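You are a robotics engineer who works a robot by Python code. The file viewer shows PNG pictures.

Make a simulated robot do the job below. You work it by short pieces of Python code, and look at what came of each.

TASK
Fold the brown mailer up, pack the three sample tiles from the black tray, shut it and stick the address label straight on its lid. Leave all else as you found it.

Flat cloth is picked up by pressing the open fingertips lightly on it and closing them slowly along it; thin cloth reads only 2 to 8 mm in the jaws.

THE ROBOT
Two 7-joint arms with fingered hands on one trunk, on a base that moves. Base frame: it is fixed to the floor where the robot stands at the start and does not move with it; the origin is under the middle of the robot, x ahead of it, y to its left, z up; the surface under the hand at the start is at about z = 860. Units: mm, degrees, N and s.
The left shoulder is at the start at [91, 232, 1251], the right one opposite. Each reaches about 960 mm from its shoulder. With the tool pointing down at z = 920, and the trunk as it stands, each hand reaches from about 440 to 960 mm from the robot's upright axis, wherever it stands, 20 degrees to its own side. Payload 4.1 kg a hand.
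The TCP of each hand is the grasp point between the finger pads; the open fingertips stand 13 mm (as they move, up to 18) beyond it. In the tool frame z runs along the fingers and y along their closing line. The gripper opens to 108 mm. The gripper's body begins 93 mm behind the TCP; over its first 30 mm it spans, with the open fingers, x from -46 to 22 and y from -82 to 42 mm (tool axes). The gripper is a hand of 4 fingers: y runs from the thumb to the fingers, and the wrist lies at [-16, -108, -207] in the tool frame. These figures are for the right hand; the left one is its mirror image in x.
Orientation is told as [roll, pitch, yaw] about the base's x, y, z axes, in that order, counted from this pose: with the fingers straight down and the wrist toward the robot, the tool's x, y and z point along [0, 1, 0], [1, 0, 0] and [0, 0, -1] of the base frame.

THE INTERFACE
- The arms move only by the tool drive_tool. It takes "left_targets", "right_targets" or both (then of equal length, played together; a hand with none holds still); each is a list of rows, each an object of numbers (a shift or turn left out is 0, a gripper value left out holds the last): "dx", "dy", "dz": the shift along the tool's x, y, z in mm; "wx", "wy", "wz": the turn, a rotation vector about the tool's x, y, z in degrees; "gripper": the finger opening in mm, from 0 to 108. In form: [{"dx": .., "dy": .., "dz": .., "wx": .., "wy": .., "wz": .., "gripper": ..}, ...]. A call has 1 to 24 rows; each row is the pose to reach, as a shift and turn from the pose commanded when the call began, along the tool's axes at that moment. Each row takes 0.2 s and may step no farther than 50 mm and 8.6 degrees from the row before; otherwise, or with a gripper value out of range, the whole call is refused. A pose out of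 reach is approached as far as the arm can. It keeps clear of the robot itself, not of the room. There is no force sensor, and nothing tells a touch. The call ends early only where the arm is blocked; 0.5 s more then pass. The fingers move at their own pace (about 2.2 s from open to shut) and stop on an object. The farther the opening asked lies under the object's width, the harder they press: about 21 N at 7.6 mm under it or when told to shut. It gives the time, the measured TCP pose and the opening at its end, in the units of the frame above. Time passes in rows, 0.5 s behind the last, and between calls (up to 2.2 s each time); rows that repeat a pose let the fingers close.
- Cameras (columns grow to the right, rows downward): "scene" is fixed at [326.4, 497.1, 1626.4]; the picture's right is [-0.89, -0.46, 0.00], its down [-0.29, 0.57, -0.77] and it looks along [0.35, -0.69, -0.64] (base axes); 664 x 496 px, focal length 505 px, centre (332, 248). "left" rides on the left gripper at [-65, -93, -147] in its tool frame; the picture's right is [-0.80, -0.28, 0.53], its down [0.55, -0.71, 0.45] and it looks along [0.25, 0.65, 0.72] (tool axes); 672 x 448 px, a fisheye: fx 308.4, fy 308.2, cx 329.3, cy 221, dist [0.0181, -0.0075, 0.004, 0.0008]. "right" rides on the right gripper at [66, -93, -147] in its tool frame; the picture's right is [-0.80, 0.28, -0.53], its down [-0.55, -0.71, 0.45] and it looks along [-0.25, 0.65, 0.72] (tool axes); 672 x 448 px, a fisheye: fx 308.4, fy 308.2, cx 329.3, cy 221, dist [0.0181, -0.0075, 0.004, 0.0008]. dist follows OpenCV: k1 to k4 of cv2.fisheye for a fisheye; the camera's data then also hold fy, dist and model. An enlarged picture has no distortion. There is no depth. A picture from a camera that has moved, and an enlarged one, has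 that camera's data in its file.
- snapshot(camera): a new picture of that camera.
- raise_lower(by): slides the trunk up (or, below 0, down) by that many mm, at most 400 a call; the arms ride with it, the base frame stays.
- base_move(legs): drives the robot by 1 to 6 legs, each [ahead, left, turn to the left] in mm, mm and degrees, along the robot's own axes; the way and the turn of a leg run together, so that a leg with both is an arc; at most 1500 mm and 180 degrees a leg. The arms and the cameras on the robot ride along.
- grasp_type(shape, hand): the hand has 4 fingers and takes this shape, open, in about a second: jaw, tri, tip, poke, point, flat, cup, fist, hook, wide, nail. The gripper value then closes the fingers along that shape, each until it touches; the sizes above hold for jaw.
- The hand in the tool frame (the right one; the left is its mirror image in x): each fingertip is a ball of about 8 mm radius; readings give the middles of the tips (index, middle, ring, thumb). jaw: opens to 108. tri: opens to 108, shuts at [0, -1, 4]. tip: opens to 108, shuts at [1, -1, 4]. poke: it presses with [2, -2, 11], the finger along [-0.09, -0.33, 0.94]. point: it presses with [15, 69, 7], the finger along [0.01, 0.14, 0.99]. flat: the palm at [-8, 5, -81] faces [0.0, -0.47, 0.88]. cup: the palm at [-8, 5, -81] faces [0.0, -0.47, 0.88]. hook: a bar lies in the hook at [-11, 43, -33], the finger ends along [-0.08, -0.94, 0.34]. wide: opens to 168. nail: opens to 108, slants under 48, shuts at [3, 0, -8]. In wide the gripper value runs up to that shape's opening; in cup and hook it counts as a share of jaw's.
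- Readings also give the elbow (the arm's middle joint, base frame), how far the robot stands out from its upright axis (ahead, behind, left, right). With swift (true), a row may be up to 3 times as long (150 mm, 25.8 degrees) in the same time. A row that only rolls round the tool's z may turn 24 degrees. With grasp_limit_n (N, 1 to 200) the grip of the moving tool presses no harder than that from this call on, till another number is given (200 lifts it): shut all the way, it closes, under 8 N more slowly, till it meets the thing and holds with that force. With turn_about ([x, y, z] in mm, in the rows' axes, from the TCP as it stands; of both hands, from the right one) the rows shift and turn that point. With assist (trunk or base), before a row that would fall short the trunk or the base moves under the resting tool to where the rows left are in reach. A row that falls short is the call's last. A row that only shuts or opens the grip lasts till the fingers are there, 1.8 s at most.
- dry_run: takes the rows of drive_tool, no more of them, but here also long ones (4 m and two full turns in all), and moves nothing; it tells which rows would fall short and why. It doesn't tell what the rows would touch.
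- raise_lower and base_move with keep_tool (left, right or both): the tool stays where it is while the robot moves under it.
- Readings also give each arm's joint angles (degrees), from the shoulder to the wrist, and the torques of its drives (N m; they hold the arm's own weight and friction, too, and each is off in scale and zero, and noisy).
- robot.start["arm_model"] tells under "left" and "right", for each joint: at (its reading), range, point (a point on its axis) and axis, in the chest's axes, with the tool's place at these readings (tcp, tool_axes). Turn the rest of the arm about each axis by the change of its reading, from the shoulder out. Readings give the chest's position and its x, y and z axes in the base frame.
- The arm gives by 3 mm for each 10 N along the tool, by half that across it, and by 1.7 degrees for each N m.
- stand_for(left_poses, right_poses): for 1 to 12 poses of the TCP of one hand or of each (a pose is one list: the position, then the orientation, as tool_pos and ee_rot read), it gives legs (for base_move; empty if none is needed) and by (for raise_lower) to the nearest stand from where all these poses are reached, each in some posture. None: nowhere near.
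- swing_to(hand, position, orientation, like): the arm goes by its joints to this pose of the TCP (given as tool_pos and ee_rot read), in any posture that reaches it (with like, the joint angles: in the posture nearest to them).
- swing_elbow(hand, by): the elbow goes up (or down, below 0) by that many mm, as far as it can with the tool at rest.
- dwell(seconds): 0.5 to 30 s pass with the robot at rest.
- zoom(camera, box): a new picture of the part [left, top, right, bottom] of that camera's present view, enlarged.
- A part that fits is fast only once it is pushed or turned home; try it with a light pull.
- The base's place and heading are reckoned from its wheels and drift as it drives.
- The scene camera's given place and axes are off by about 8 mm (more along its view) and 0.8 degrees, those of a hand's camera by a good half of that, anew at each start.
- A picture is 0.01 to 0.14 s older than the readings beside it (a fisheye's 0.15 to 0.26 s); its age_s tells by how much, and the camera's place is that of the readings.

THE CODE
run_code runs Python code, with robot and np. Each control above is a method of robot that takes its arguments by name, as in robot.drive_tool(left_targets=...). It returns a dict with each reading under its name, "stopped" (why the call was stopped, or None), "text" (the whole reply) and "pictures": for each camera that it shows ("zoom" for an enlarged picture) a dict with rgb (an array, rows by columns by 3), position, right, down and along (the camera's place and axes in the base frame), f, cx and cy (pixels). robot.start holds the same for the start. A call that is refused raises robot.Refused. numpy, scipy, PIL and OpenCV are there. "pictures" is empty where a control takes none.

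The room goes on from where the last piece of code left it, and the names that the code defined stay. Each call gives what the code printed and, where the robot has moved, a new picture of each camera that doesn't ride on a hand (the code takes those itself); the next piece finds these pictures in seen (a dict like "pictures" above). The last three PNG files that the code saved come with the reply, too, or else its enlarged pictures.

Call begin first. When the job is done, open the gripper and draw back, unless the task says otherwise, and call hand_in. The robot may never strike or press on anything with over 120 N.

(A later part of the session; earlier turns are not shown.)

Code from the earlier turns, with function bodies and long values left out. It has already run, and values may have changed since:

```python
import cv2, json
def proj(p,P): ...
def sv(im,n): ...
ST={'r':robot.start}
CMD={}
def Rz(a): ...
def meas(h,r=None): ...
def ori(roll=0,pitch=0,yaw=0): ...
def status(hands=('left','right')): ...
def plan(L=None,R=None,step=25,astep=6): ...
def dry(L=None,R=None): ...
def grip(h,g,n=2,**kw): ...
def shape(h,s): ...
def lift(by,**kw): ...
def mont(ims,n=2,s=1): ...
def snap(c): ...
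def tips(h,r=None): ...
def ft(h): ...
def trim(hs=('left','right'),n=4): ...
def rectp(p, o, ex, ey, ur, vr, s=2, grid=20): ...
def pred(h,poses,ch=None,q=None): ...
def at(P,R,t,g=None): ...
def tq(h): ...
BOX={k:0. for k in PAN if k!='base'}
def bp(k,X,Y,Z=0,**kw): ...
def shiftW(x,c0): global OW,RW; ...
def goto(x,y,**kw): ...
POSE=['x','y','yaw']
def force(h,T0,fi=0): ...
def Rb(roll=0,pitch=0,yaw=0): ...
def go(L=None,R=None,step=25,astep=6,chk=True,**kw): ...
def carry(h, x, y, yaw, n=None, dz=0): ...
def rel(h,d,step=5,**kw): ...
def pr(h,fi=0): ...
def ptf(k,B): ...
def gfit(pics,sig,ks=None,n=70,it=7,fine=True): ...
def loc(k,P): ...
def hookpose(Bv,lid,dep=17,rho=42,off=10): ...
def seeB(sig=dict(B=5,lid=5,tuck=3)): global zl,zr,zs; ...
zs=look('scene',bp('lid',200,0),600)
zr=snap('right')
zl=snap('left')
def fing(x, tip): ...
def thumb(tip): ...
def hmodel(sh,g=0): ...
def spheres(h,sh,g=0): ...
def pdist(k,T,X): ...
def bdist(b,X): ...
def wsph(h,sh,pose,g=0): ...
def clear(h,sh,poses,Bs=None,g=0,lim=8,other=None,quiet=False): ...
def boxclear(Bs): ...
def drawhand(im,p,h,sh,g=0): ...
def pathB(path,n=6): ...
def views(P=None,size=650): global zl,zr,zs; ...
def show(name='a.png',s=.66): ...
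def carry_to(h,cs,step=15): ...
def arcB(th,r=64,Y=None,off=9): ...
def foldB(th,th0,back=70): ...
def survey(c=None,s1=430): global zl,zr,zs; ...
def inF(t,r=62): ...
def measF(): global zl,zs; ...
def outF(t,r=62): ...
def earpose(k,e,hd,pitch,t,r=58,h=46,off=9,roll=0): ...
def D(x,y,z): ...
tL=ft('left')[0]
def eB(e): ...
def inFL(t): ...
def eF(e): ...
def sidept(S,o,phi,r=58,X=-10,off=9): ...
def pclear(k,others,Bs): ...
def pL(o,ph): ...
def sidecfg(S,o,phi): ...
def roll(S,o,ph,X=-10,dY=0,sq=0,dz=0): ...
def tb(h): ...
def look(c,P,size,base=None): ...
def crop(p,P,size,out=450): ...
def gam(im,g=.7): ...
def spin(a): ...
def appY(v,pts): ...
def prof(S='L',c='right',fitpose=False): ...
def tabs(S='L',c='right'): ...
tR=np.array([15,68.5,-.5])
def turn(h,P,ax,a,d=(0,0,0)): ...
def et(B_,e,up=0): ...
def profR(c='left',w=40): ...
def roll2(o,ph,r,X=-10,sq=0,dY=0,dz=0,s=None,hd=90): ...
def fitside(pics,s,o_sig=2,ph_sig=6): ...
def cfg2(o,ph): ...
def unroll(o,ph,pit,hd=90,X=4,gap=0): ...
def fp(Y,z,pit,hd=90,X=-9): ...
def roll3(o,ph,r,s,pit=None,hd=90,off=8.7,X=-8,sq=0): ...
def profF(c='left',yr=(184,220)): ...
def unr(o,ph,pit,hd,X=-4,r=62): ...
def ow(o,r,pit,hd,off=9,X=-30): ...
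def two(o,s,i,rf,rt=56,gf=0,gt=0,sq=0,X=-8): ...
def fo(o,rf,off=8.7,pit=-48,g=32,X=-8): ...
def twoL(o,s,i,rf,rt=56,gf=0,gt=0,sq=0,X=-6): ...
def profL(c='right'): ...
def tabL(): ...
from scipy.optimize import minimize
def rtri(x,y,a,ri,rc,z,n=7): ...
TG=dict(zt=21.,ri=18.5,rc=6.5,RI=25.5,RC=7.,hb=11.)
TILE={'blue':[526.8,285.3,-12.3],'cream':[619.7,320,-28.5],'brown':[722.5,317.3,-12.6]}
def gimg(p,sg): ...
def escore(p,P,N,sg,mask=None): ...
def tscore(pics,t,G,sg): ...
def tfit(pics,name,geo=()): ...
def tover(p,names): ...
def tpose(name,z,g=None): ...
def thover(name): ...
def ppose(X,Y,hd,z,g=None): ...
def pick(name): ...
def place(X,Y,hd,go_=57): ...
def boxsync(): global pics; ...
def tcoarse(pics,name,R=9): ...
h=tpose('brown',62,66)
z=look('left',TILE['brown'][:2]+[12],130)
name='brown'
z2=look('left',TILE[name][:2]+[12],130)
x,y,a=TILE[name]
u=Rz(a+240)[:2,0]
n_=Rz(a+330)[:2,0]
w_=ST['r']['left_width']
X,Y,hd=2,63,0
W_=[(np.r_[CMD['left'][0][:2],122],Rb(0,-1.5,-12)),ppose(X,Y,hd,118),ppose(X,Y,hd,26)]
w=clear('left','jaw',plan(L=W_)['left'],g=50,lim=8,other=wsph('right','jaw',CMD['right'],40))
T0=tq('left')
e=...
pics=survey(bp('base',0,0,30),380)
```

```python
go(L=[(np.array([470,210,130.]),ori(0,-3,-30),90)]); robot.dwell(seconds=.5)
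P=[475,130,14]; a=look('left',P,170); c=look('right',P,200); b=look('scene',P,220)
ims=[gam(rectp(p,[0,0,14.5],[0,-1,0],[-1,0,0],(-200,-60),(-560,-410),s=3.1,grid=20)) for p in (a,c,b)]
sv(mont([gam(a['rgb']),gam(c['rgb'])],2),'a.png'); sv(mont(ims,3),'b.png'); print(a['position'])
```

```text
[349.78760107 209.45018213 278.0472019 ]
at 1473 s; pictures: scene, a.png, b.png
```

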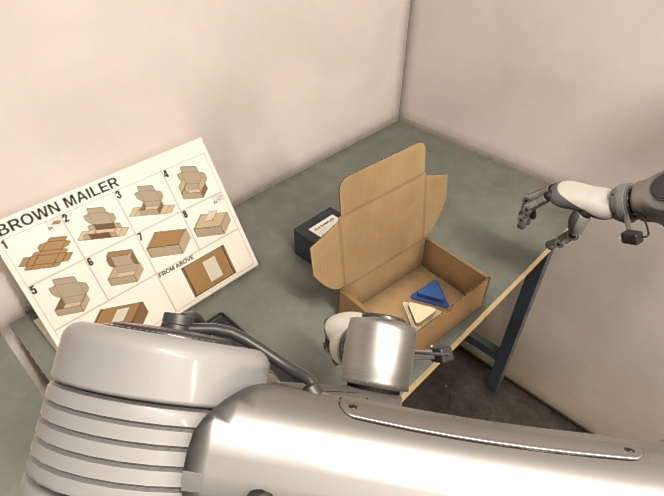

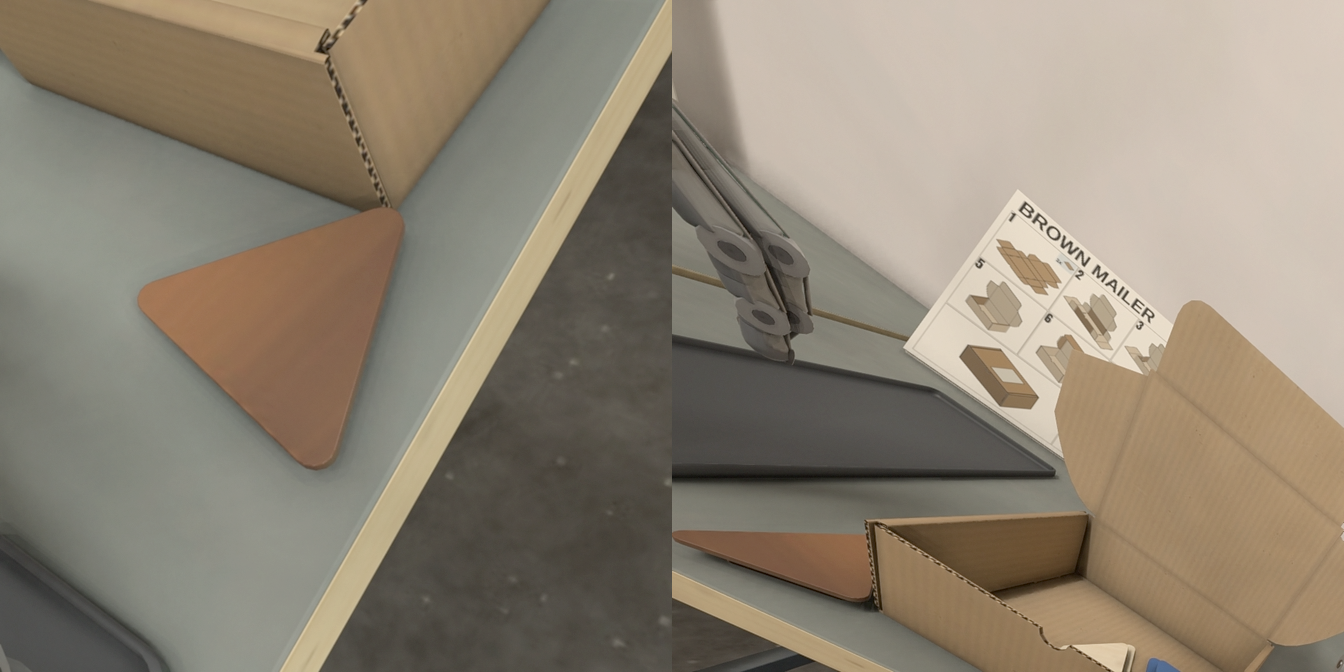

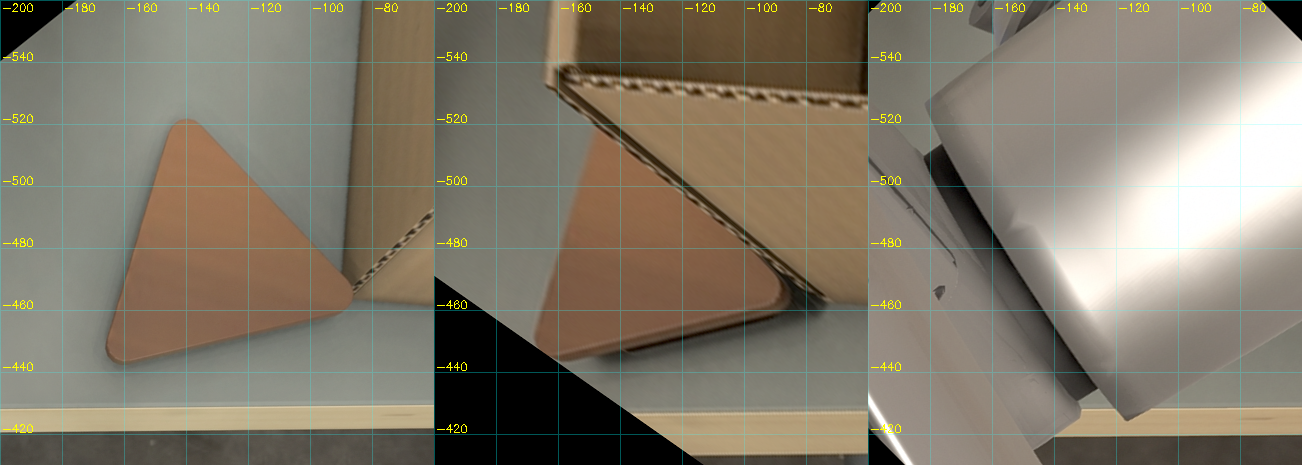

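```python
def ffit(pics,t,z=15.,geo=False):
    x=np.r_[t,z]
    for sg in (4,2,1.2):
        r=minimize(lambda x:-sum(escore(p,*rtri(*x[:3],TG['RI'],TG['RC'],x[3]),sg) for p in pics),x,method='Powell',options=dict(xtol=.05,ftol=1e-3,maxiter=6),bounds=[(v-3,v+3) for v in x[:3]]+[(z-(3 if geo else .01),z+(3 if geo else .01))]); x=r.x
    print('flange',x.round(1)); return x
def fover(p,x):
    im=gam(p['rgb']).copy()
    for u in proj(p,rtri(*x[:3],TG['RI'],TG['RC'],x[3])[0]): cv2.circle(im,(int(round(u[0])),int(round(u[1]))),1,(255,0,255),-1)
    return im
BR=ffit([a,c],[477.3,130,13.8],15.5,True)
go(L=[(np.array([500,60,150.]),ori(0,0,-10),84)]); robot.dwell(seconds=.5)
zb=look('left',bp('base',0,-20,10),230); TG['zt']=17.
p=bp('base',-19,1,0); TILE['cream']=[p[0],p[1],BOX['yaw']]; p=bp('base',2,-62,0); TILE['blue']=[p[0],p[1],BOX['yaw']+60]
gfit([zb,snap('left'),snap('right')],dict(x=1.5,y=1.5,yaw=1,F=1.5,B=1.5))
for n in('cream','blue'): tcoarse([zb],n,5); tfit([zb],n); print(n,loc('base',TILE[n][:2]+[0]).round(1),round(TILE[n][2]-BOX['yaw'],1))
from scipy.spatial.distance import cdist
def vp(x,y,a,z,g=None): return at([x+8*np.cos(np.radians(a)),y+8*np.sin(np.radians(a)),z],ori(0,-1.2,a),(1.5,0,3.7),g)
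cb=rtri(*TILE['cream'],TG['ri'],TG['rc'],0,12)[0][:,:2]; res=[]
for X in range(-4,20,3):
  for Y in range(56,76,3):
    for hd in (-20,-10,0,10):
        p=bp('base',X,Y,0); F_=rtri(p[0],p[1],BOX['yaw']+hd,TG['RI'],TG['RC'],0,12)[0]
        g1=cdist(F_[:,:2],cb).min(); g2=119-max(loc('base',q)[1] for q in F_[::2])-6
        if min(g1,g2)<2: continue
        w=clear('left','jaw',[vp(p[0],p[1],BOX['yaw']+hd,11.5,78)],lim=20,quiet=True); g3=min([v[0] for k,v in w.items() if k[0] not in('table','base') and k[1][0]!='r']+[20])
        res.append((round(min(g1,g2,g3),1),X,Y,hd,round(g1,1),round(g2,1),round(g3,1)))
print(sorted(res)[::-1][:6]); pred('left',[vp(*BR[:3],60),vp(*BR[:3],10)]); clear('left','jaw',[vp(*BR[:3],10,84)],lim=15)
sv(mont([fover(a,BR),tover(zb,['cream','blue'])],2),'a.png')
```

```text
flange [476.1 131.   13.4  15.7]
fit {'x': 542.5, 'y': -48.2, 'yaw': -4.5, 'F': 93.0, 'B': 82.8} 1268
cream [523.5 -47.2  -4.4] 76
cream [-19.   -0.5  -1. ] 0.1
blue [ 542.5 -111.9   54.5] 73
blue [  4.9 -63.5  -1. ] 59.0
[(np.float64(8.4), 8, 68, 10, np.float64(9.0), np.float64(8.4), np.float64(10.5)), (np.float64(7.5), 11, 68, 10, np.float64(10.5), np.float64(8.4), np.float64(7.5)), (np.float64(7.5), 11, 65, 10, np.float64(7.9), np.float64(11.4), np.float64(7.5)), (np.float64(7.5), 5, 68, 10, np.float64(7.5), np.float64(8.4), np.float64(13.5)), (np.float64(7.3), 11, 65, 0, np.float64(7.3), np.float64(7.6), np.float64(8.6)), (np.float64(6.4), 8, 65, 10, np.float64(6.4), np.float64(11.4), np.float64(10.5))]
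l [484. 131.  64.] [ 0. -1. 13.] e 0.0 q [35, 24, -65, 109, 3, -97, 87] m 18 elb [234. 425. 211.] wr [371. 121. 268.]
l [484. 131.  14.] [ 0. -1. 13.] e 0.0 q [20, 11, -50, 99, -13, -88, 69] m 27 elb [146. 360. 144.] wr [371. 121. 218.]
l jaw table/t3 2@0; table/i3 3@0; table/m3 3@0; table/r3 7@0
at 1476 s; pictures: scene, a.png
```

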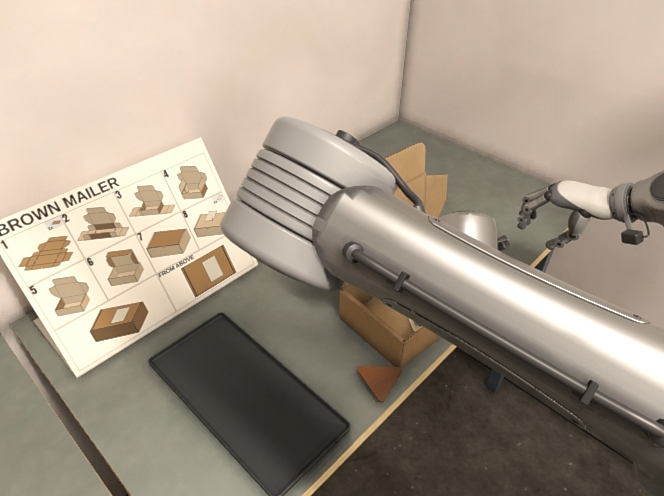

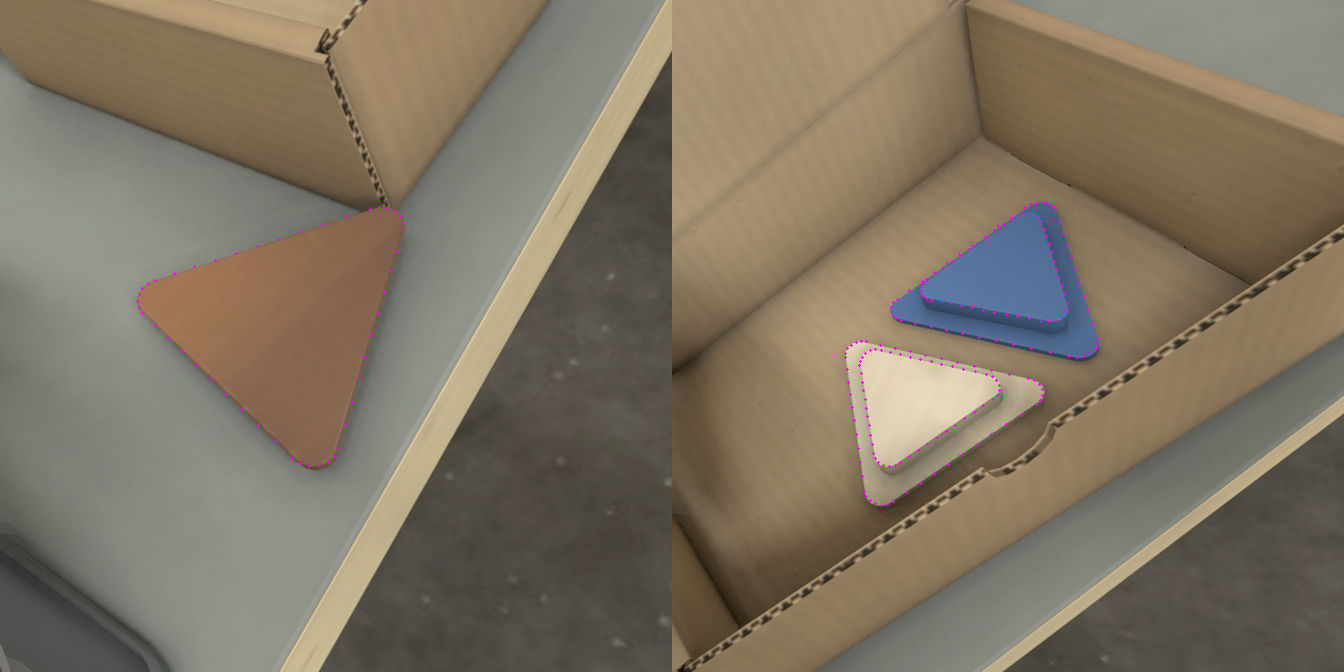

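```python
h=vp(*BR[:3],62,86); go(L=[(h[0]+[0,0,80],h[1],86),h]); trim('left'); robot.dwell(seconds=.5)
z=look('left',[BR[0],BR[1],15],140); BR=ffit([z],BR[:3],15.7)
go(L=[vp(*BR[:3],22)],step=10); T0=tq('left'); go(L=[vp(*BR[:3],10.5)],step=3); print(tips('left')[[0,1,3]].round(1).tolist(),(meas('left')[0]-CMD['left'][0]).round(1),force('left',T0).round(1))
grip('left',0,n=3,grasp_limit_n=16); print(ST['r']['left_width'],ft('left').tolist())
rel('left',[3,3,8],step=3); print(ST['r']['left_width'])
for k in range(3): ST['r']=robot.dwell(seconds=2.5); print(ST['r']['left_width'],ft('left')[[0,1,3]].tolist())
z2=look('left',[BR[0],BR[1],22],140); z3=look('right',[BR[0],BR[1],22],160)
sv(mont([gam(z2['rgb']),gam(z3['rgb'])],2),'a.png')
```

```text
trim left [-1.4 -0.   0.3] [-0.1  -0.02 -0.27]
flange [478.1 130.6  13.2  15.7]
[[539.0, 134.1, 10.8], [534.1, 151.8, 10.6], [436.9, 126.3, 10.5]] [ 1.3  0.5 -0.6] [-0.6  0.5  1.3]
36.4 [[-7.7, 20.5, 2.4], [10.3, 21.5, 0.8], [26.8, -8.0, -65.3], [-0.7, -10.2, -0.6]]
26.1
13.7 [[-9.3, 12.4, 1.6], [11.9, 4.9, 5.3], [0.7, -17.9, 1.7]]
14.2 [[-8.2, 11.9, 1.9], [11.9, 4.9, 5.3], [0.4, -18.1, 1.5]]
14.7 [[-7.5, 11.2, 0.7], [11.9, 4.9, 5.3], [0.6, -19.3, 2.5]]
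at 1494 s; pictures: scene, a.png
```

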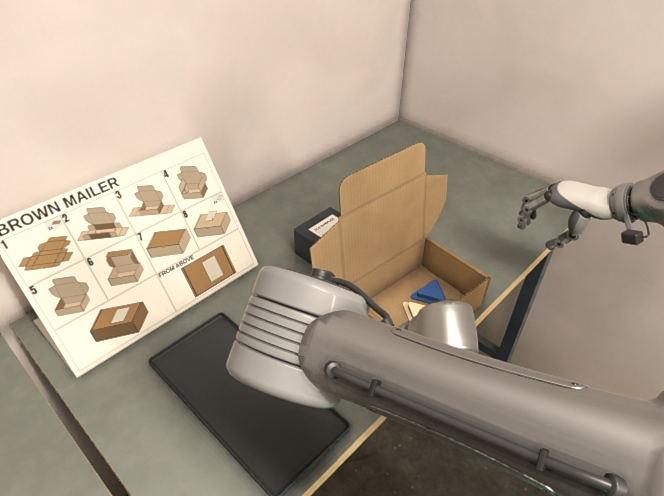

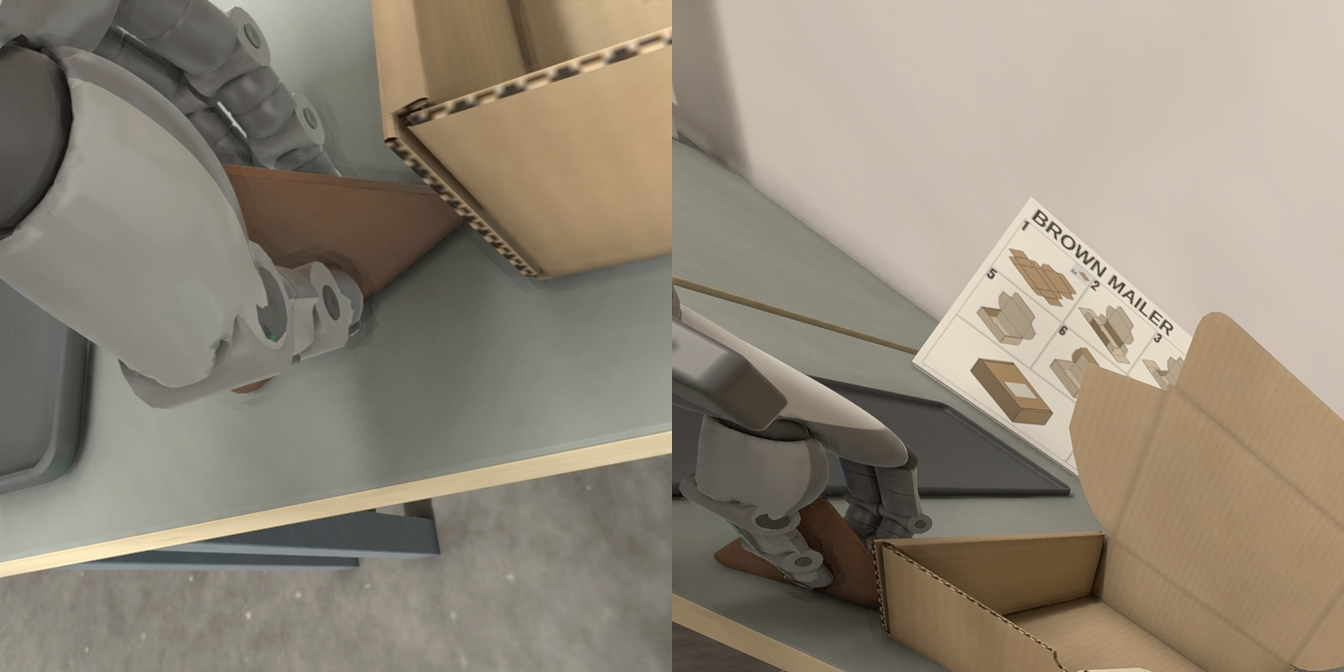

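```python
rel('left',[4,10,10],step=4); robot.dwell(seconds=.5); print(ST['r']['left_width'],ft('left')[[0,1,3]].tolist())
p,R=meas('left'); P=p+R@[0,-10,-10]
z2=look('left',P,150); z3=look('right',P,150)
f=lambda q: gam(rectp(q,p+R@[0,-10,0],-R[:,0],R[:,2],(-60,60),(-75,35),s=5,grid=10))
sv(mont([f(z2),f(z3)],2),'a.png'); print(p.round(1))
```

```text
12.2 [[-8.9, 9.9, 2.4], [7.7, 6.7, 6.4], [1.2, -17.5, 1.7]]
[494.5 144.1  33.4]
at 1496 s; pictures: scene, a.png
```

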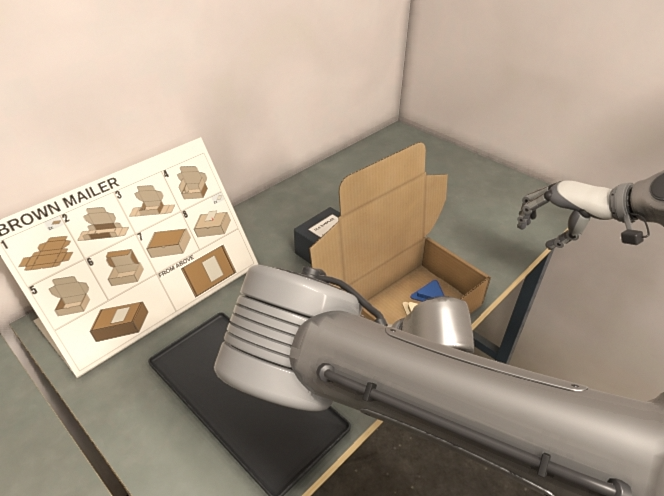

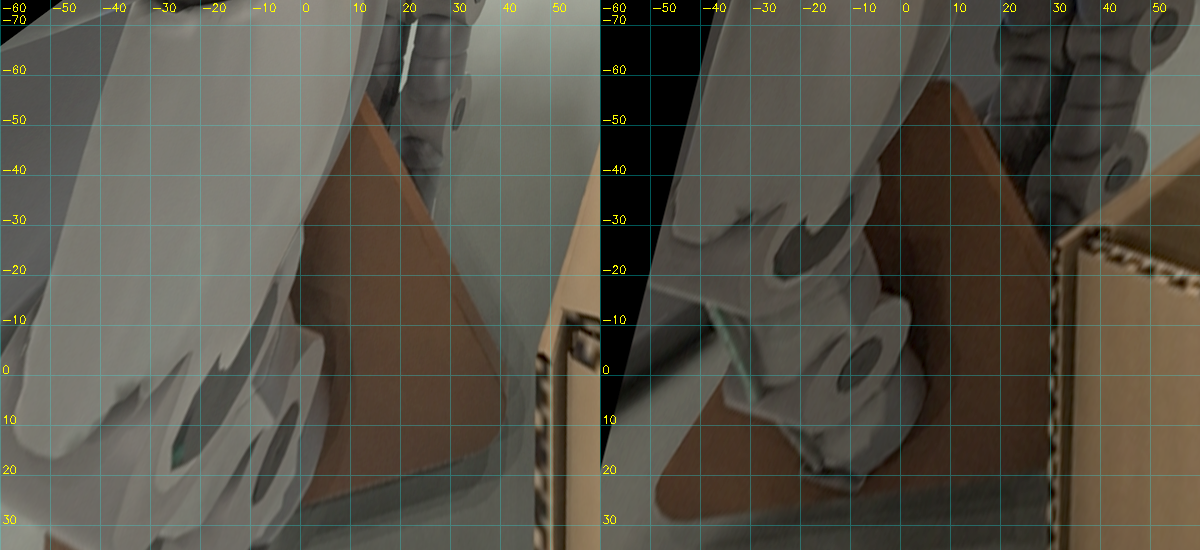

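```python
tE=(3,-8,22); Rq=Rb(0,-20,0)
def ep(z,X=36,Y=62,R=Rq,g=None): return at(bp('base',X,Y,z-1),R,tE,g)
W_=[(np.array([505,160,122.]),ori(0,-8,3)),ep(100,25),ep(100),ep(14)]
oth=wsph('right','jaw',CMD['right'],40)
w=clear('left','jaw',plan(L=W_)['left']+[ep(0)],g=14,lim=12,other=oth); pred('left',W_)
def tp(X,z,pit,g,Y=62): return at(bp('base',X,Y,z-1),Rb(0,pit,0),(3,-(g/2+8),3),g)
U_=[tp(20,19,-20,22),tp(8,17,-20,40),tp(-6,16,-17,56),tp(-20,16,-13,70),tp(-30,18,-10,80),tp(-34,45,-8,80),tp(-30,110,-8,70)]
for u in U_: clear('left','jaw',[u],lim=10)
print(loc('base',ep(2)[0]+Rq@[1,-17.5,2]).round(1)); pred('left',U_[::2])
```

```text
l jaw base/t3 6@16; table/t3 8@16
l [505. 160. 122.] [ 0. -8.  3.] e 0.0 q [31, 27, -55, 116, -1, -92, 69] m 23 elb [211. 447. 202.] wr [368. 169. 312.]
l [572.   9. 123.] [  0. -20.  -4.] e 0.0 q [33, 5, -53, 91, -19, -75, 62] m 28 elb [221. 303. 181.] wr [401.  38. 281.]
l [583.   8. 123.] [  0. -20.  -4.] e 0.0 q [35, 5, -53, 89, -18, -74, 63] m 28 elb [228. 302. 186.] wr [412.  37. 281.]
l [583.   8.  37.] [  0. -20.  -4.] e 0.0 q [30, 3, -54, 77, -26, -62, 68] m 26 elb [197. 293. 166.] wr [412.  37. 195.]
l jaw base/t3 10@0
l jaw base/t3 8@0; table/t3 10@0
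l jaw base/t3 7@0; table/t3 9@0
l jaw base/t3 6@0; table/t3 8@0
l jaw base/t3 8@0
l jaw clear
l jaw clear
[20.2 60.  16.5]
l [584.   8.  28.] [  0. -20.  -4.] e 0.0 q [38, 10, -68, 78, -18, -65, 83] m 33 elb [246. 329. 200.] wr [413.  37. 186.]
l [575.   8.  29.] [ -0. -17.  -4.] e 0.0 q [30, 3, -54, 78, -22, -64, 67] m 26 elb [199. 295. 167.] wr [412.  37. 196.]
l [564.   9.  29.] [ -0. -10.  -4.] e 0.0 q [33, 5, -56, 81, -12, -70, 65] m 28 elb [217. 301. 179.] wr [423.  36. 214.]
l [559.  10. 119.] [-0. -8. -4.] e 0.0 q [40, 8, -56, 93, -2, -85, 64] m 30 elb [260. 315. 212.] wr [425.  36. 309.]
at 1496 s; pictures: none, as the robot has not moved
```

```python
go(L=[(np.array([503,158,70.]),ori(0,-4,8))],step=12); print(ST['r']['left_width']); assert ST['r']['left_width']>9
go(L=W_[:3],step=15,astep=4); print(ST['r']['left_width']); assert ST['r']['left_width']>9
go(L=[ep(24)],step=12); T0=tq('left')
for zz in (14,8,4,1):
    go(L=[ep(zz)],step=3); print(zz,ST['r']['left_width'],(meas('left')[0]-CMD['left'][0]).round(1),force('left',T0).round(1))
robot.dwell(seconds=.5); P=bp('base',25,62,25); z2=look('left',P,170); z3=look('right',P,200); z4=look('scene',P,250)
sv(mont([gam(z2['rgb']),gam(z3['rgb'])],2),'a.png')
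```

```text
12.3
12.4
14 14.0 [ 1.9  0.4 -0.5] [ 1.8 -1.5 -0.2]
8 12.8 [1.3 0.8 0.7] [-2.3  2.7  3.7]
4 14.0 [2.8 1.9 1.4] [-4.9  3.   6.7]
1 13.3 [2.5 1.3 3.1] [-3.1  1.6  9.7]
at 1507 s; pictures: scene, a.png
```

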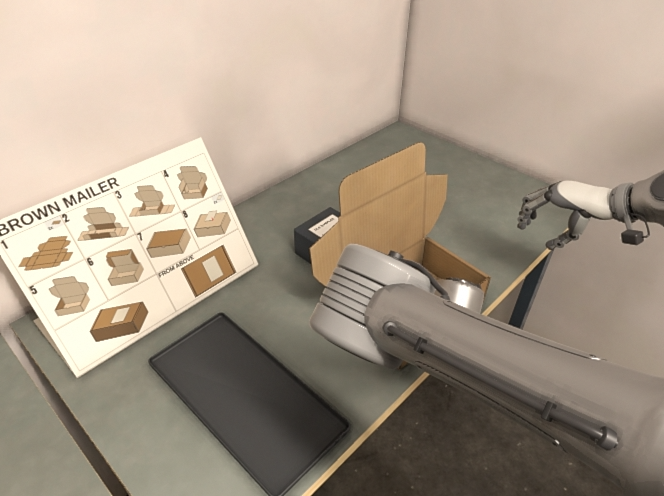

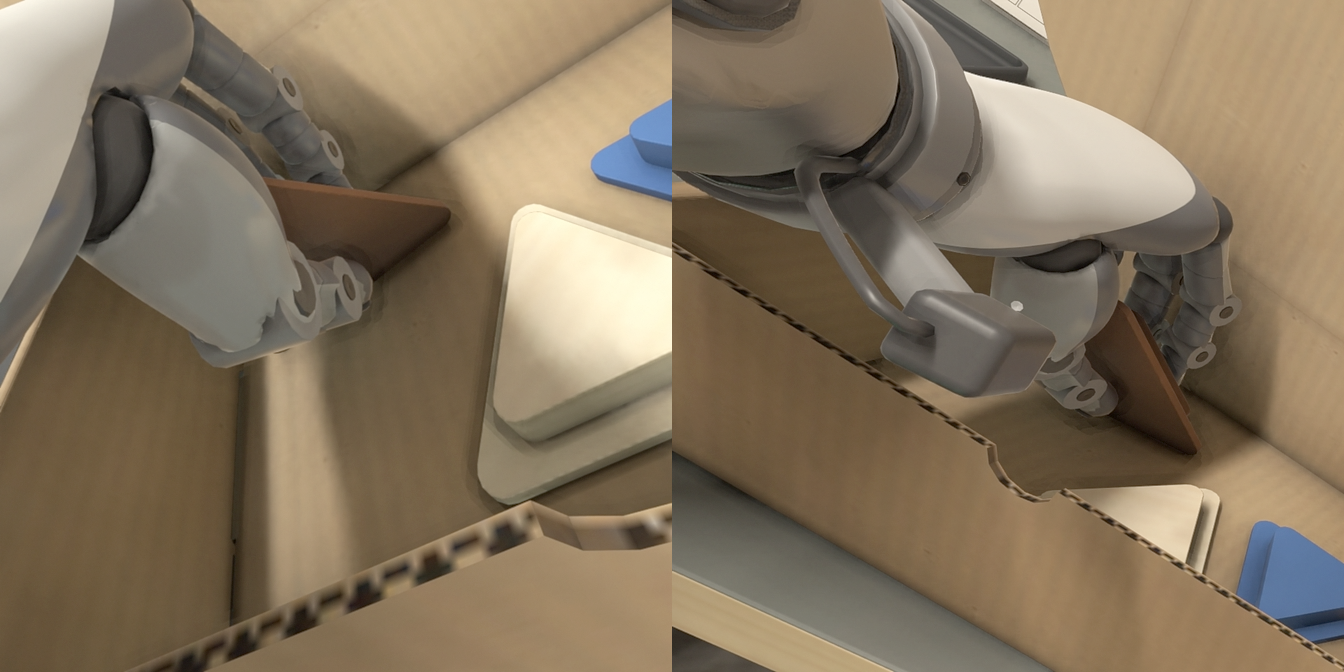

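```python
E=bp('base',36,62,1)
go(L=[turn('left',E,D(0,-1,0),4,D(-4,0,2))],step=2,astep=2)
U_=[tp(13,19,-23,16),tp(6,17,-21,30),tp(-4,16,-19,44),tp(-14,16,-16,58),tp(-24,16,-13,70),tp(-32,17,-10,80)]
go(L=U_,step=3,astep=2); robot.dwell(seconds=.5); z2=look('left',P,190)
go(L=[tp(-37,22,-8,80),tp(-37,45,-8,80)],step=4); robot.dwell(seconds=.5); z3=look('left',P,190)
sv(mont([gam(z2['rgb']),gam(z3['rgb'])],2),'a.png')
```

```text
at 1514 s; pictures: scene, a.png
```

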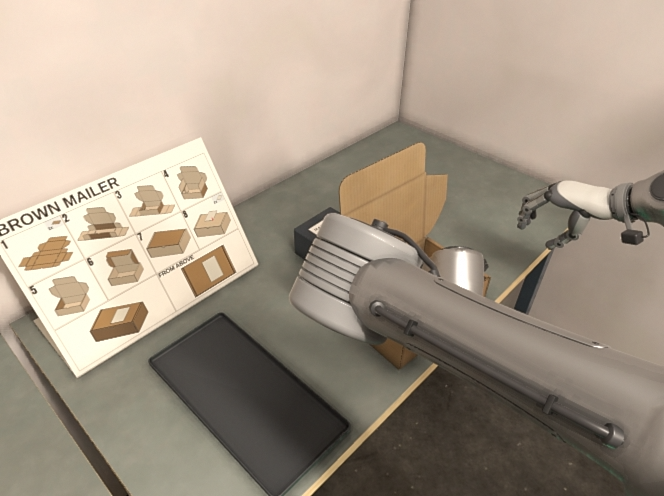

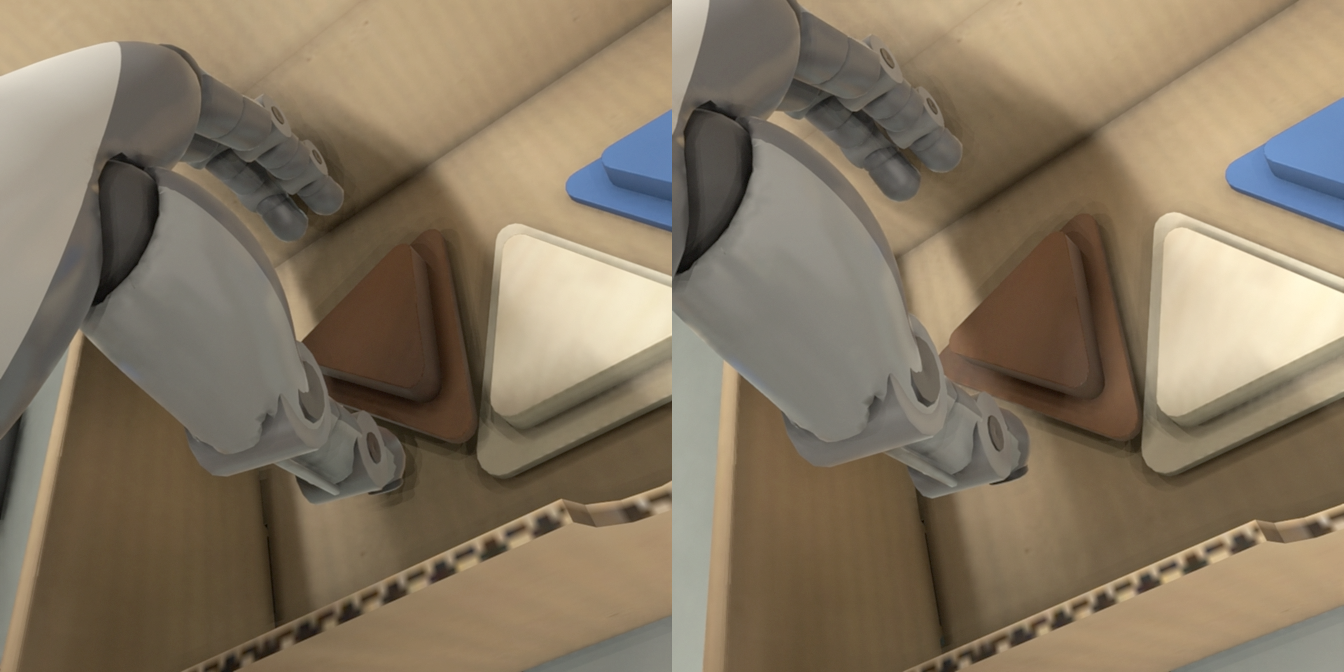

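```python
go(L=[tp(-34,120,-8,70)],step=20); go(L=[(np.array([450,130,200.]),ori(0,-15,-15))]); shape('left','jaw'); grip('left',45,n=2,grasp_limit_n=200)
print(ST['r']['trunk travel left (down, up)'])
lift(110); goto(-110,20); trim(); status()
pics=survey(bp('base',30,0,120),560); gfit([zs],dict(x=1.5,y=1.5,yaw=1,B=1.5,lid=2,F=1.5)); Bs_=dict(BOX)
gfit([zr,zl,snap('left'),snap('right')],dict(x=3,y=3,yaw=1.5)); d=np.array([Bs_[k]-BOX[k] for k in POSE]); print(d)
shiftW(d*.7,np.array([BOX['x'],BOX['y'],0])); pics=survey(bp('base',30,0,120),560); gfit(pics,dict(x=1.5,y=1.5,yaw=1,B=1.5,lid=2,F=1.5,tuck=2,dL=2,dR=2)); show()
def tpin(h,Y,r=18,pit=-10,g=None,**c): return at(bp('tuck',319.5+r,Y,0,**c),Rb(0,pit,0),(0,0,4),g)
def dpose(S,d,hd,pit,h=95,r=52,off=9):
    sg=1 if S=='L' else -1; return at(bp('d'+S,159.7+h,sg*(115.5+r),-off,**{'d'+S:d}),Rb(0,pit,-sg*hd),tL if S=='L' else tR)
pl=tpin('left',-15); pred('left',[(pl[0]+[0,0,75],pl[1]),pl]); clear('left','jaw',[pl],g=45,lim=10); oth=wsph('left','jaw',pl,0)
ds=np.linspace(-14,132,21)
for h0,pit in [(110,-40),(100,-50)]:
    PD=[dpose('R',d,np.interp(d,[0,60,135],[h0,88,62]),pit) for d in ds]
    clear('right','point',PD,[dict(dR=max(d,0)) for d in ds],lim=12,other=oth); pred('right',PD[::5])
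```

```text
[-861.0, 79.0]
None [-940.0, 0.0]
None robot [-1.158e+02  2.080e+01 -1.000e-01] [593.0, 289.0, 464.0, 676.0]
trim left [ 1.2  2.2 -1.3] [-0.07  0.12 -0.03]
trim right [ 1.3  2.7 -0.2] [-0.14  0.03  0.05]
L [420.2  69.5 278.8] [  0.  -15.  -14.9] w 46.0 jaw err [ 0.7 -0.3  0.8] [0. 0. 0.] elb [327. 407. 633.] q [92, 46, -124, 136, 4, -74, 128]
R [ 379.5 -289.3  258.5] [  0.2 -20.   -0.2] w 41.8 jaw err [ 0.3  0.2 -0.7] [-0. -0. -0.] elb [ 129. -574.  609.] q [67, 85, -122, 139, -25, -65, 125]
fit {'x': 540.5, 'y': -50.0, 'yaw': -4.6, 'B': 84.4, 'lid': 1.5, 'F': 92.3} 298
fit {'x': 541.9, 'y': -48.5, 'yaw': -4.0} 2373
[-1.38596619 -1.52036677 -0.61222375]
fit {'x': 539.8, 'y': -49.1, 'yaw': -4.6, 'B': 80.6, 'lid': 5.8, 'F': 92.3, 'tuck': -5.4, 'dL': 2.1, 'dR': 3.3} 1555
l [645. -73. 335.] [ -0. -10.  -5.] e 0.0 q [66, 12, -58, 79, 20, -81, 67] m 34 elb [333. 236. 434.] wr [504. -45. 519.]
l [645. -73. 260.] [ -0. -10.  -5.] e 0.0 q [58, 7, -54, 73, 10, -75, 64] m 30 elb [302. 219. 378.] wr [504. -45. 444.]
l jaw tuck/i1 9@0; tuck/r1 9@0; tuck/m1 9@0
r point dR/i3 -0@2; dR/i2 2@2
r [ 676. -268.  127.] [ -0. -40. 105.] e 102.1 q [64, 32, -147, 19, 52, 82, 38] m 0 elb [ 297. -349.  425.] wr [ 600. -436.  292.]
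r [ 636. -273.  129.] [  0. -40.  97.] e 67.6 q [61, 33, -147, 19, 56, 86, 40] m 0 elb [ 287. -358.  414.] wr [ 583. -456.  271.]
r [ 597. -257.  131.] [ -0. -40.  84.] e 20.2 q [58, 32, -147, 20, 63, 88, 43] m 0 elb [ 277. -359.  397.] wr [ 562. -463.  237.]
r [ 575. -226.  132.] [ -0. -40.  71.] e 0.0 q [44, 43, -77, 42, 3, 63, 52] m 40 elb [ 222. -426.  380.] wr [ 521. -436.  221.]
r [ 574. -193.  132.] [  0. -40.  58.] e 0.0 q [37, 48, -68, 65, 6, 37, 49] m 63 elb [ 180. -460.  369.] wr [ 475. -386.  220.]
r point dR/i3 -0@2; dR/i2 1@2
r [ 667. -264.  119.] [  0. -50.  95.] e 93.9 q [60, 31, -147, 20, 66, 83, 39] m 0 elb [ 284. -351.  402.] wr [ 572. -451.  245.]
r [ 631. -266.  121.] [  0. -50.  91.] e 67.5 q [58, 32, -147, 20, 67, 87, 40] m 0 elb [ 275. -357.  393.] wr [ 557. -465.  229.]
r [ 598. -248.  123.] [  0. -50.  84.] e 34.0 q [56, 31, -147, 20, 71, 91, 40] m 0 elb [ 268. -354.  380.] wr [ 543. -461.  203.]
r [ 578. -218.  124.] [  0. -50.  71.] e 0.0 q [46, 35, -93, 27, 26, 78, 44] m 25 elb [ 239. -377.  357.] wr [ 519. -439.  174.]
r [ 578. -186.  123.] [  0. -50.  58.] e 0.0 q [34, 42, -65, 56, 12, 48, 41] m 54 elb [ 179. -429.  337.] wr [ 473. -389.  173.]
at 1527 s; pictures: scene, a.png
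```

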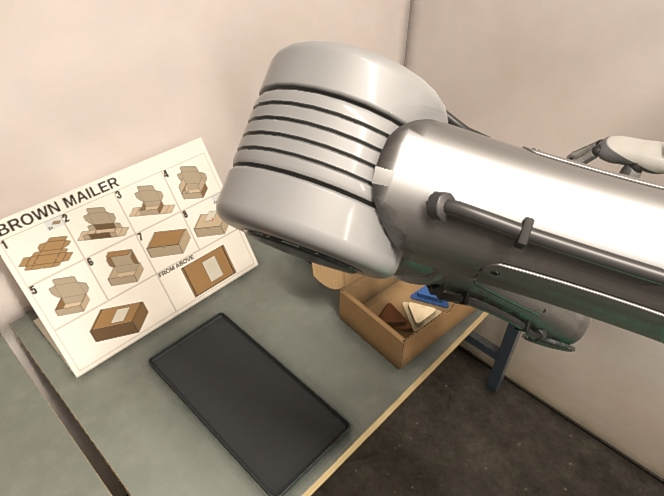

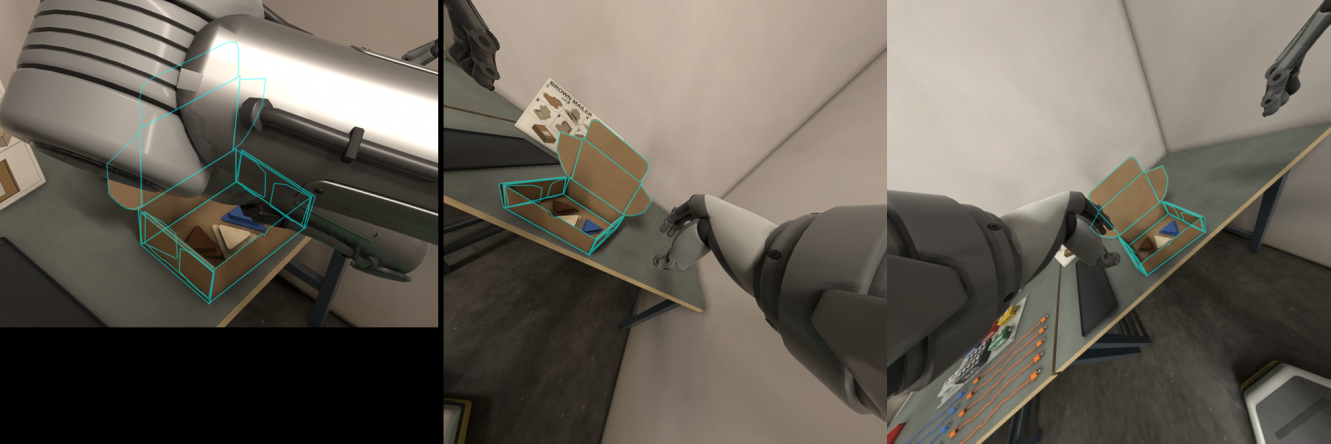

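```python
go(L=[(np.array([400,120,280.]),ori(0,-20,-15))]); goto(25,25); trim()
shape('right','point'); status()
pics=survey(bp('base',40,0,130),520); BOX.update(B=84,lid=1,tuck=0,dL=0,dR=0)
gfit([zr,zl,snap('left'),snap('right')],dict(x=3,y=3,yaw=1.5,B=1.5,lid=2,tuck=2,F=1.5)); show()
pl=tpin('left',-15); pred('left',[(pl[0]+[0,0,75],pl[1]),pl]); oth=wsph('left','jaw',pl,0)
PD=[dpose('R',d,np.interp(d,[0,60,135],[106,88,62]),-40) for d in ds]
A_=[(PD[0][0]+D(-60,-70,30),Rb(0,-32,70)),(PD[0][0]+D(0,-45,0),PD[0][1]),PD[0]]
clear('right','point',plan(R=A_)['right'],lim=12,other=oth); pred('right',A_+PD[5::5])
```

```text
None robot [21.4 24.9 -0.9] [572.0, 289.0, 518.0, 672.0]
trim left [-1.8  0.7  1.3] [-0.03 -0.1  -0.05]
trim right [-1.2  1.5  0.2] [ 0.19 -0.1  -0.03]
L [536.8 118.  281.5] [ -0.2 -19.9 -15. ] w 46.0 jaw err [-0.2 -0.4  0.2] [-0.  -0.  -0.1] elb [443. 454. 616.] q [86, 53, -128, 140, -10, -79, 128]
R [ 511.5 -290.   259.1] [  0.3 -20.   -0.6] w 0.0 point err [-0.7 -0.6  0.4] [ 0.  0. -0.] elb [ 255. -568.  609.] q [66, 84, -122, 138, -26, -65, 125]
fit {'x': 537.9, 'y': -48.6, 'yaw': -4.9, 'B': 83.2, 'lid': 1.3, 'tuck': -4.7, 'F': 90.1} 2084
l [644. -73. 335.] [  0. -10.  -5.] e 0.0 q [61, 16, -65, 107, 17, -99, 80] m 16 elb [457. 274. 411.] wr [504. -45. 520.]
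l [644. -73. 260.] [  0. -10.  -5.] e 0.0 q [43, 6, -56, 99, -2, -93, 64] m 22 elb [379. 237. 307.] wr [504. -45. 445.]
r point clear
r [ 603. -335.  157.] [ -0. -32.  65.] e 73.4 q [80, 63, -147, 85, -99, -56, 172] m 0 elb [ 377. -488.  601.] wr [ 448. -462.  278.]
r [ 665. -315.  127.] [  0. -40. 101.] e 134.4 q [75, 48, -147, 57, -124, -75, 172] m 0 elb [ 428. -422.  541.] wr [ 560. -491.  242.]
r [ 669. -270.  127.] [  0. -40. 101.] e 129.7 q [77, 46, -147, 60, -120, -71, 172] m 0 elb [ 439. -406.  545.] wr [ 564. -449.  239.]
r [ 630. -273.  130.] [  0. -40.  94.] e 111.3 q [77, 49, -147, 68, -117, -70, 172] m 0 elb [ 428. -426.  552.] wr [ 524. -452.  235.]
r [ 593. -257.  133.] [  0. -40.  83.] e 84.8 q [77, 52, -147, 77, -109, -67, 172] m 0 elb [ 418. -441.  559.] wr [ 479. -433.  233.]
r [ 572. -226.  134.] [ -0. -40.  71.] e 55.4 q [77, 53, -147, 84, -99, -65, 172] m 0 elb [ 416. -443.  559.] wr [ 449. -399.  232.]
r [ 570. -193.  133.] [  0. -40.  58.] e 29.3 q [75, 53, -143, 88, -90, -62, 172] m 0 elb [ 414. -445.  548.] wr [ 437. -360.  228.]
at 1535 s; pictures: scene, a.png
```

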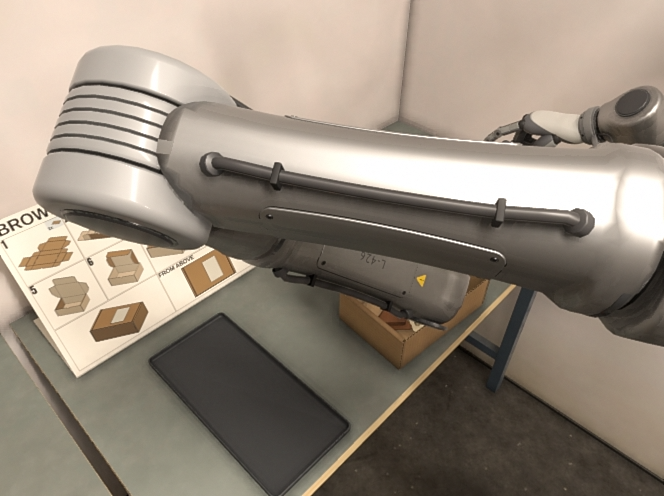

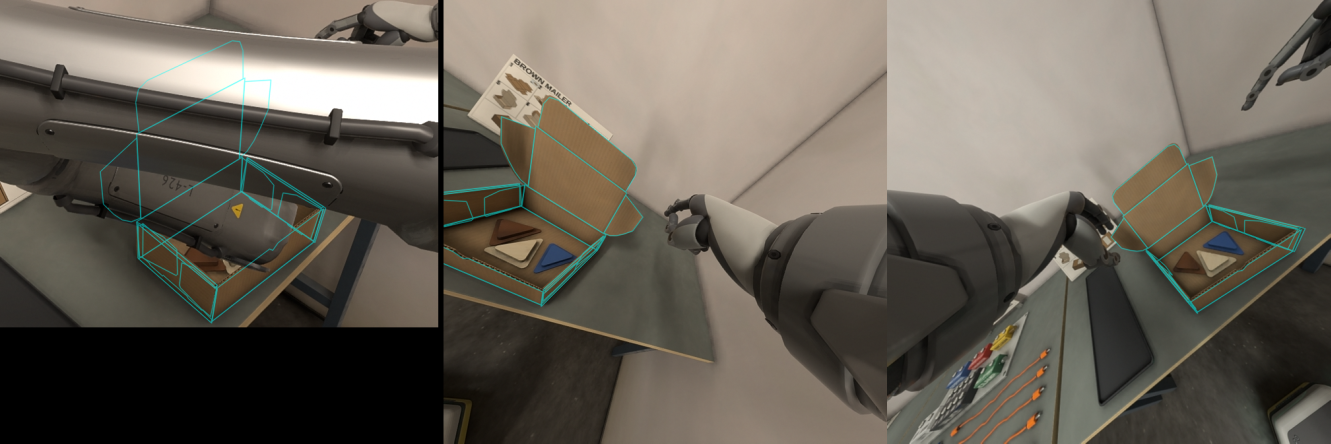

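```python
ST['r']=robot.swing_elbow(hand='right',by=-190); status(['right']); print(ST['r']['stands out'])
pred('right',A_+PD[5::5])
r=dry(R=A_+PD[4::4]); print(r['text'][:700])
```

```text
R [ 511.3 -289.7  259.4] [  0.4 -19.6  -0.5] w 103.8 point err [-0.9 -0.2  0.8] [0.1 0.4 0.1] elb [ 130. -569.  426.] q [4, 70, -44, 140, -10, -63, 81]
[569.0, 289.0, 518.0, 669.0]
r [ 603. -335.  157.] [ -0. -32.  65.] e 0.0 q [27, 66, -63, 72, -7, 50, 57] m 65 elb [ 235. -543.  433.] wr [ 533. -525.  275.]
r [ 665. -315.  127.] [  0. -40. 101.] e 34.6 q [56, 37, -147, 18, 49, 101, 36] m 0 elb [ 397. -389.  404.] wr [ 677. -510.  248.]
r [ 669. -270.  127.] [  0. -40. 101.] e 26.0 q [57, 33, -147, 18, 49, 100, 37] m 0 elb [ 406. -368.  400.] wr [ 691. -471.  240.]
r [ 630. -273.  130.] [  0. -40.  94.] e 0.1 q [51, 39, -113, 23, 21, 97, 41] m 18 elb [ 384. -397.  391.] wr [ 663. -487.  219.]
r [ 593. -257.  133.] [  0. -40.  83.] e 0.0 q [35, 54, -72, 58, -8, 69, 51] m 46 elb [ 295. -489.  393.] wr [ 585. -473.  222.]
r [ 572. -226.  134.] [ -0. -40.  71.] e 0.0 q [24, 59, -64, 79, -5, 46, 49] m 65 elb [ 235. -520.  389.] wr [ 516. -435.  223.]
r [ 570. -193.  133.] [  0. -40.  58.] e 0.0 q [16, 57, -57, 93, 1, 25, 42] m 51 elb [ 195. -519.  365.] wr [ 470. -385.  222.]
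right hand would fall short: row 2, 3, 4 (row 2: the arm is stretched; short by 27.0 mm and 13.0 degrees; another posture of the arm reaches the last pose; with assist the robot looks for a place from which the rows are in reach)
right fingertips at the last pose, as now bent (base frame): [[522.0, -301.0, 1037.0], [467.0, -386.0, 1035.0], [473.0, -402.0, 1037.0], [492.0, -334.0, 1038.0]]
at 1537 s; pictures: scene
```

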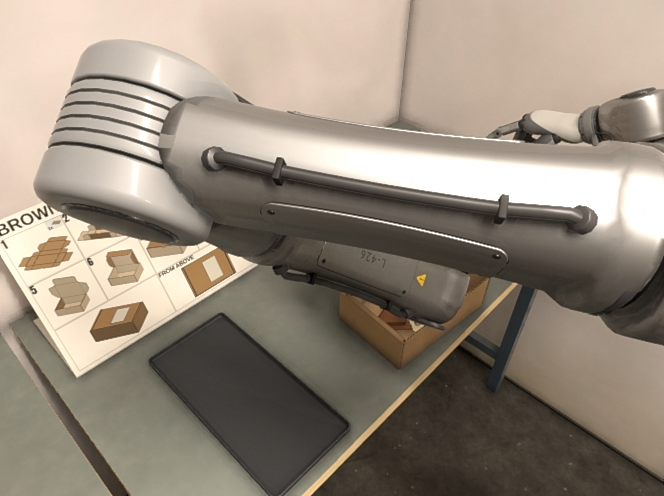

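```python
def dpose(S,d,hd,pit,h=112,r=52,off=9,ro=0):
    sg=1 if S=='L' else -1; return at(bp('d'+S,159.7+h,sg*(115.5+r),-off,**{'d'+S:d}),Rb(-sg*ro,pit,-sg*hd),tL if S=='L' else tR)
for h0,pit,ro in [(95,-20,0),(90,-20,-10),(90,-20,10),(98,-25,0),(80,-15,10),(80,-15,-10)]:
    PD=[dpose('R',d,np.interp(d,[0,60,135],[h0,80,58]),pit,ro=ro) for d in ds]
    print(h0,pit,ro); clear('right','point',PD,[dict(dR=max(d,0)) for d in ds],lim=10,other=oth); pred('right',PD[:1])
```

```text
95 -20 0
r point dR/i2 -2@2; dR/i3 -2@2
r [ 661. -286.  164.] [  0. -20.  90.] e 0.0 q [52, 53, -82, 46, -21, 72, 61] m 43 elb [ 368. -462.  453.] wr [ 677. -459.  322.]
90 -20 -10
r point dR/i2 -6@2; dR/i3 -6@2
r [ 655. -288.  167.] [-10. -20.  85.] e 0.0 q [44, 61, -74, 65, -22, 53, 59] m 62 elb [ 316. -509.  457.] wr [ 620. -458.  324.]
90 -20 10
r point dR/i3 -0@2; dR/i2 1@2
r [ 655. -287.  162.] [ 10. -20.  85.] e 0.0 q [54, 49, -87, 38, -18, 79, 68] m 36 elb [ 384. -441.  447.] wr [ 692. -461.  314.]
98 -25 0
r point dR/i2 -2@2; dR/i3 -1@2
r [ 664. -283.  159.] [  0. -25.  93.] e 0.0 q [53, 47, -86, 35, -14, 81, 55] m 33 elb [ 384. -434.  436.] wr [ 690. -468.  301.]
80 -15 10
r point dR/i3 -0@2; dR/i2 -0@2
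r [ 643. -289.  168.] [ 10. -15.  75.] e 0.0 q [35, 48, -26, 74, 107, -77, -64] m 38 elb [ 314. -470.  387.] wr [ 653. -454.  334.]
80 -15 -10
r point dR/i2 -7@2; dR/i3 -7@2
r [ 643. -291.  173.] [-10. -15.  75.] e 0.0 q [43, 67, -75, 78, -25, 36, 69] m 66 elb [ 292. -533.  481.] wr [ 583. -438.  344.]
at 1537 s; pictures: none, as the robot has not moved
```

```python
pl=tpin('left',-15,g=45); W_=[(np.array([570,20,345.]),ori(0,-18,-8),45),(pl[0]+D(5,0,78),pl[1],45),pl]
w=clear('left','jaw',plan(L=W_)['left'],g=45,lim=8,other=wsph('right','point',CMD['right'])); assert min([v[0] for v in w.values()]+[99])>4
go(L=W_[:2]); go(L=W_[2:],step=15); grip('left',0,n=3); tb('left'); T0=tq('left'); rel('left',[0,0,-5],step=2); tb('left'); print(force('left',T0).round(1))
PD=[dpose('R',d,np.interp(d,[0,60,135],[88,80,58]),-20,ro=np.interp(d,[0,80],[8,0])) for d in ds]
A_=[(PD[0][0]+D(-55,-60,30),Rb(0,-22,55)),(PD[0][0]+D(0,-40,15),PD[0][1]),PD[0]]
oth=wsph('left','jaw',meas('left'),0); w=clear('right','point',plan(R=A_)['right'],lim=12,other=oth); pred('right',A_)
go(R=A_[:1]); status(['right'])
pics=survey(bp('base',60,-60,150),420); gfit([zr,zl,snap('left'),snap('right')],dict(x=1.5,y=1.5,yaw=1,B=1.5,lid=2,tuck=2,dR=2)); show()
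```

```text
l jaw tuck/r1 8@13; tuck/i1 8@13
l tips in box [[115.0, -21.5, 256.4], [114.5, -5.9, 257.1], [115.4, 12.9, 260.1], [100.6, -17.0, 255.4]] w 0.2 e [1.6 0.1 0.6]
l tips in box [[115.5, -22.6, 255.6], [114.0, -7.7, 256.8], [113.6, 11.9, 259.1], [100.4, -17.7, 255.2]] w 0.2 e [ 1.  -1.7  5.3]
[-1.6  1.2 11.6]
r point dR/i3 11@16
r [ 593. -342.  192.] [  0. -22.  50.] e 0.0 q [26, 78, -63, 94, -8, 22, 69] m 50 elb [ 203. -578.  495.] wr [ 491. -489.  344.]
r [ 649. -327.  177.] [  8. -20.  83.] e 0.0 q [52, 54, -82, 42, -20, 78, 68] m 37 elb [ 363. -473.  457.] wr [ 673. -502.  331.]
r [ 653. -287.  162.] [  8. -20.  83.] e 0.0 q [52, 52, -83, 46, -20, 73, 69] m 42 elb [ 369. -464.  450.] wr [ 677. -462.  316.]
R [ 592.6 -341.4  193.4] [  0.  -21.9  50.1] w 103.8 point err [-0.2  0.7  0.9] [-0.1  0.1 -0. ] elb [ 206. -578.  509.] q [29, 80, -68, 98, 0, 20, 62]
fit {'x': 542.3, 'y': -60.3, 'yaw': 0.3, 'B': 85.0, 'lid': 0.2, 'tuck': -1.8, 'dR': 0.2} 2125
at 1549 s; pictures: scene, a.png
```

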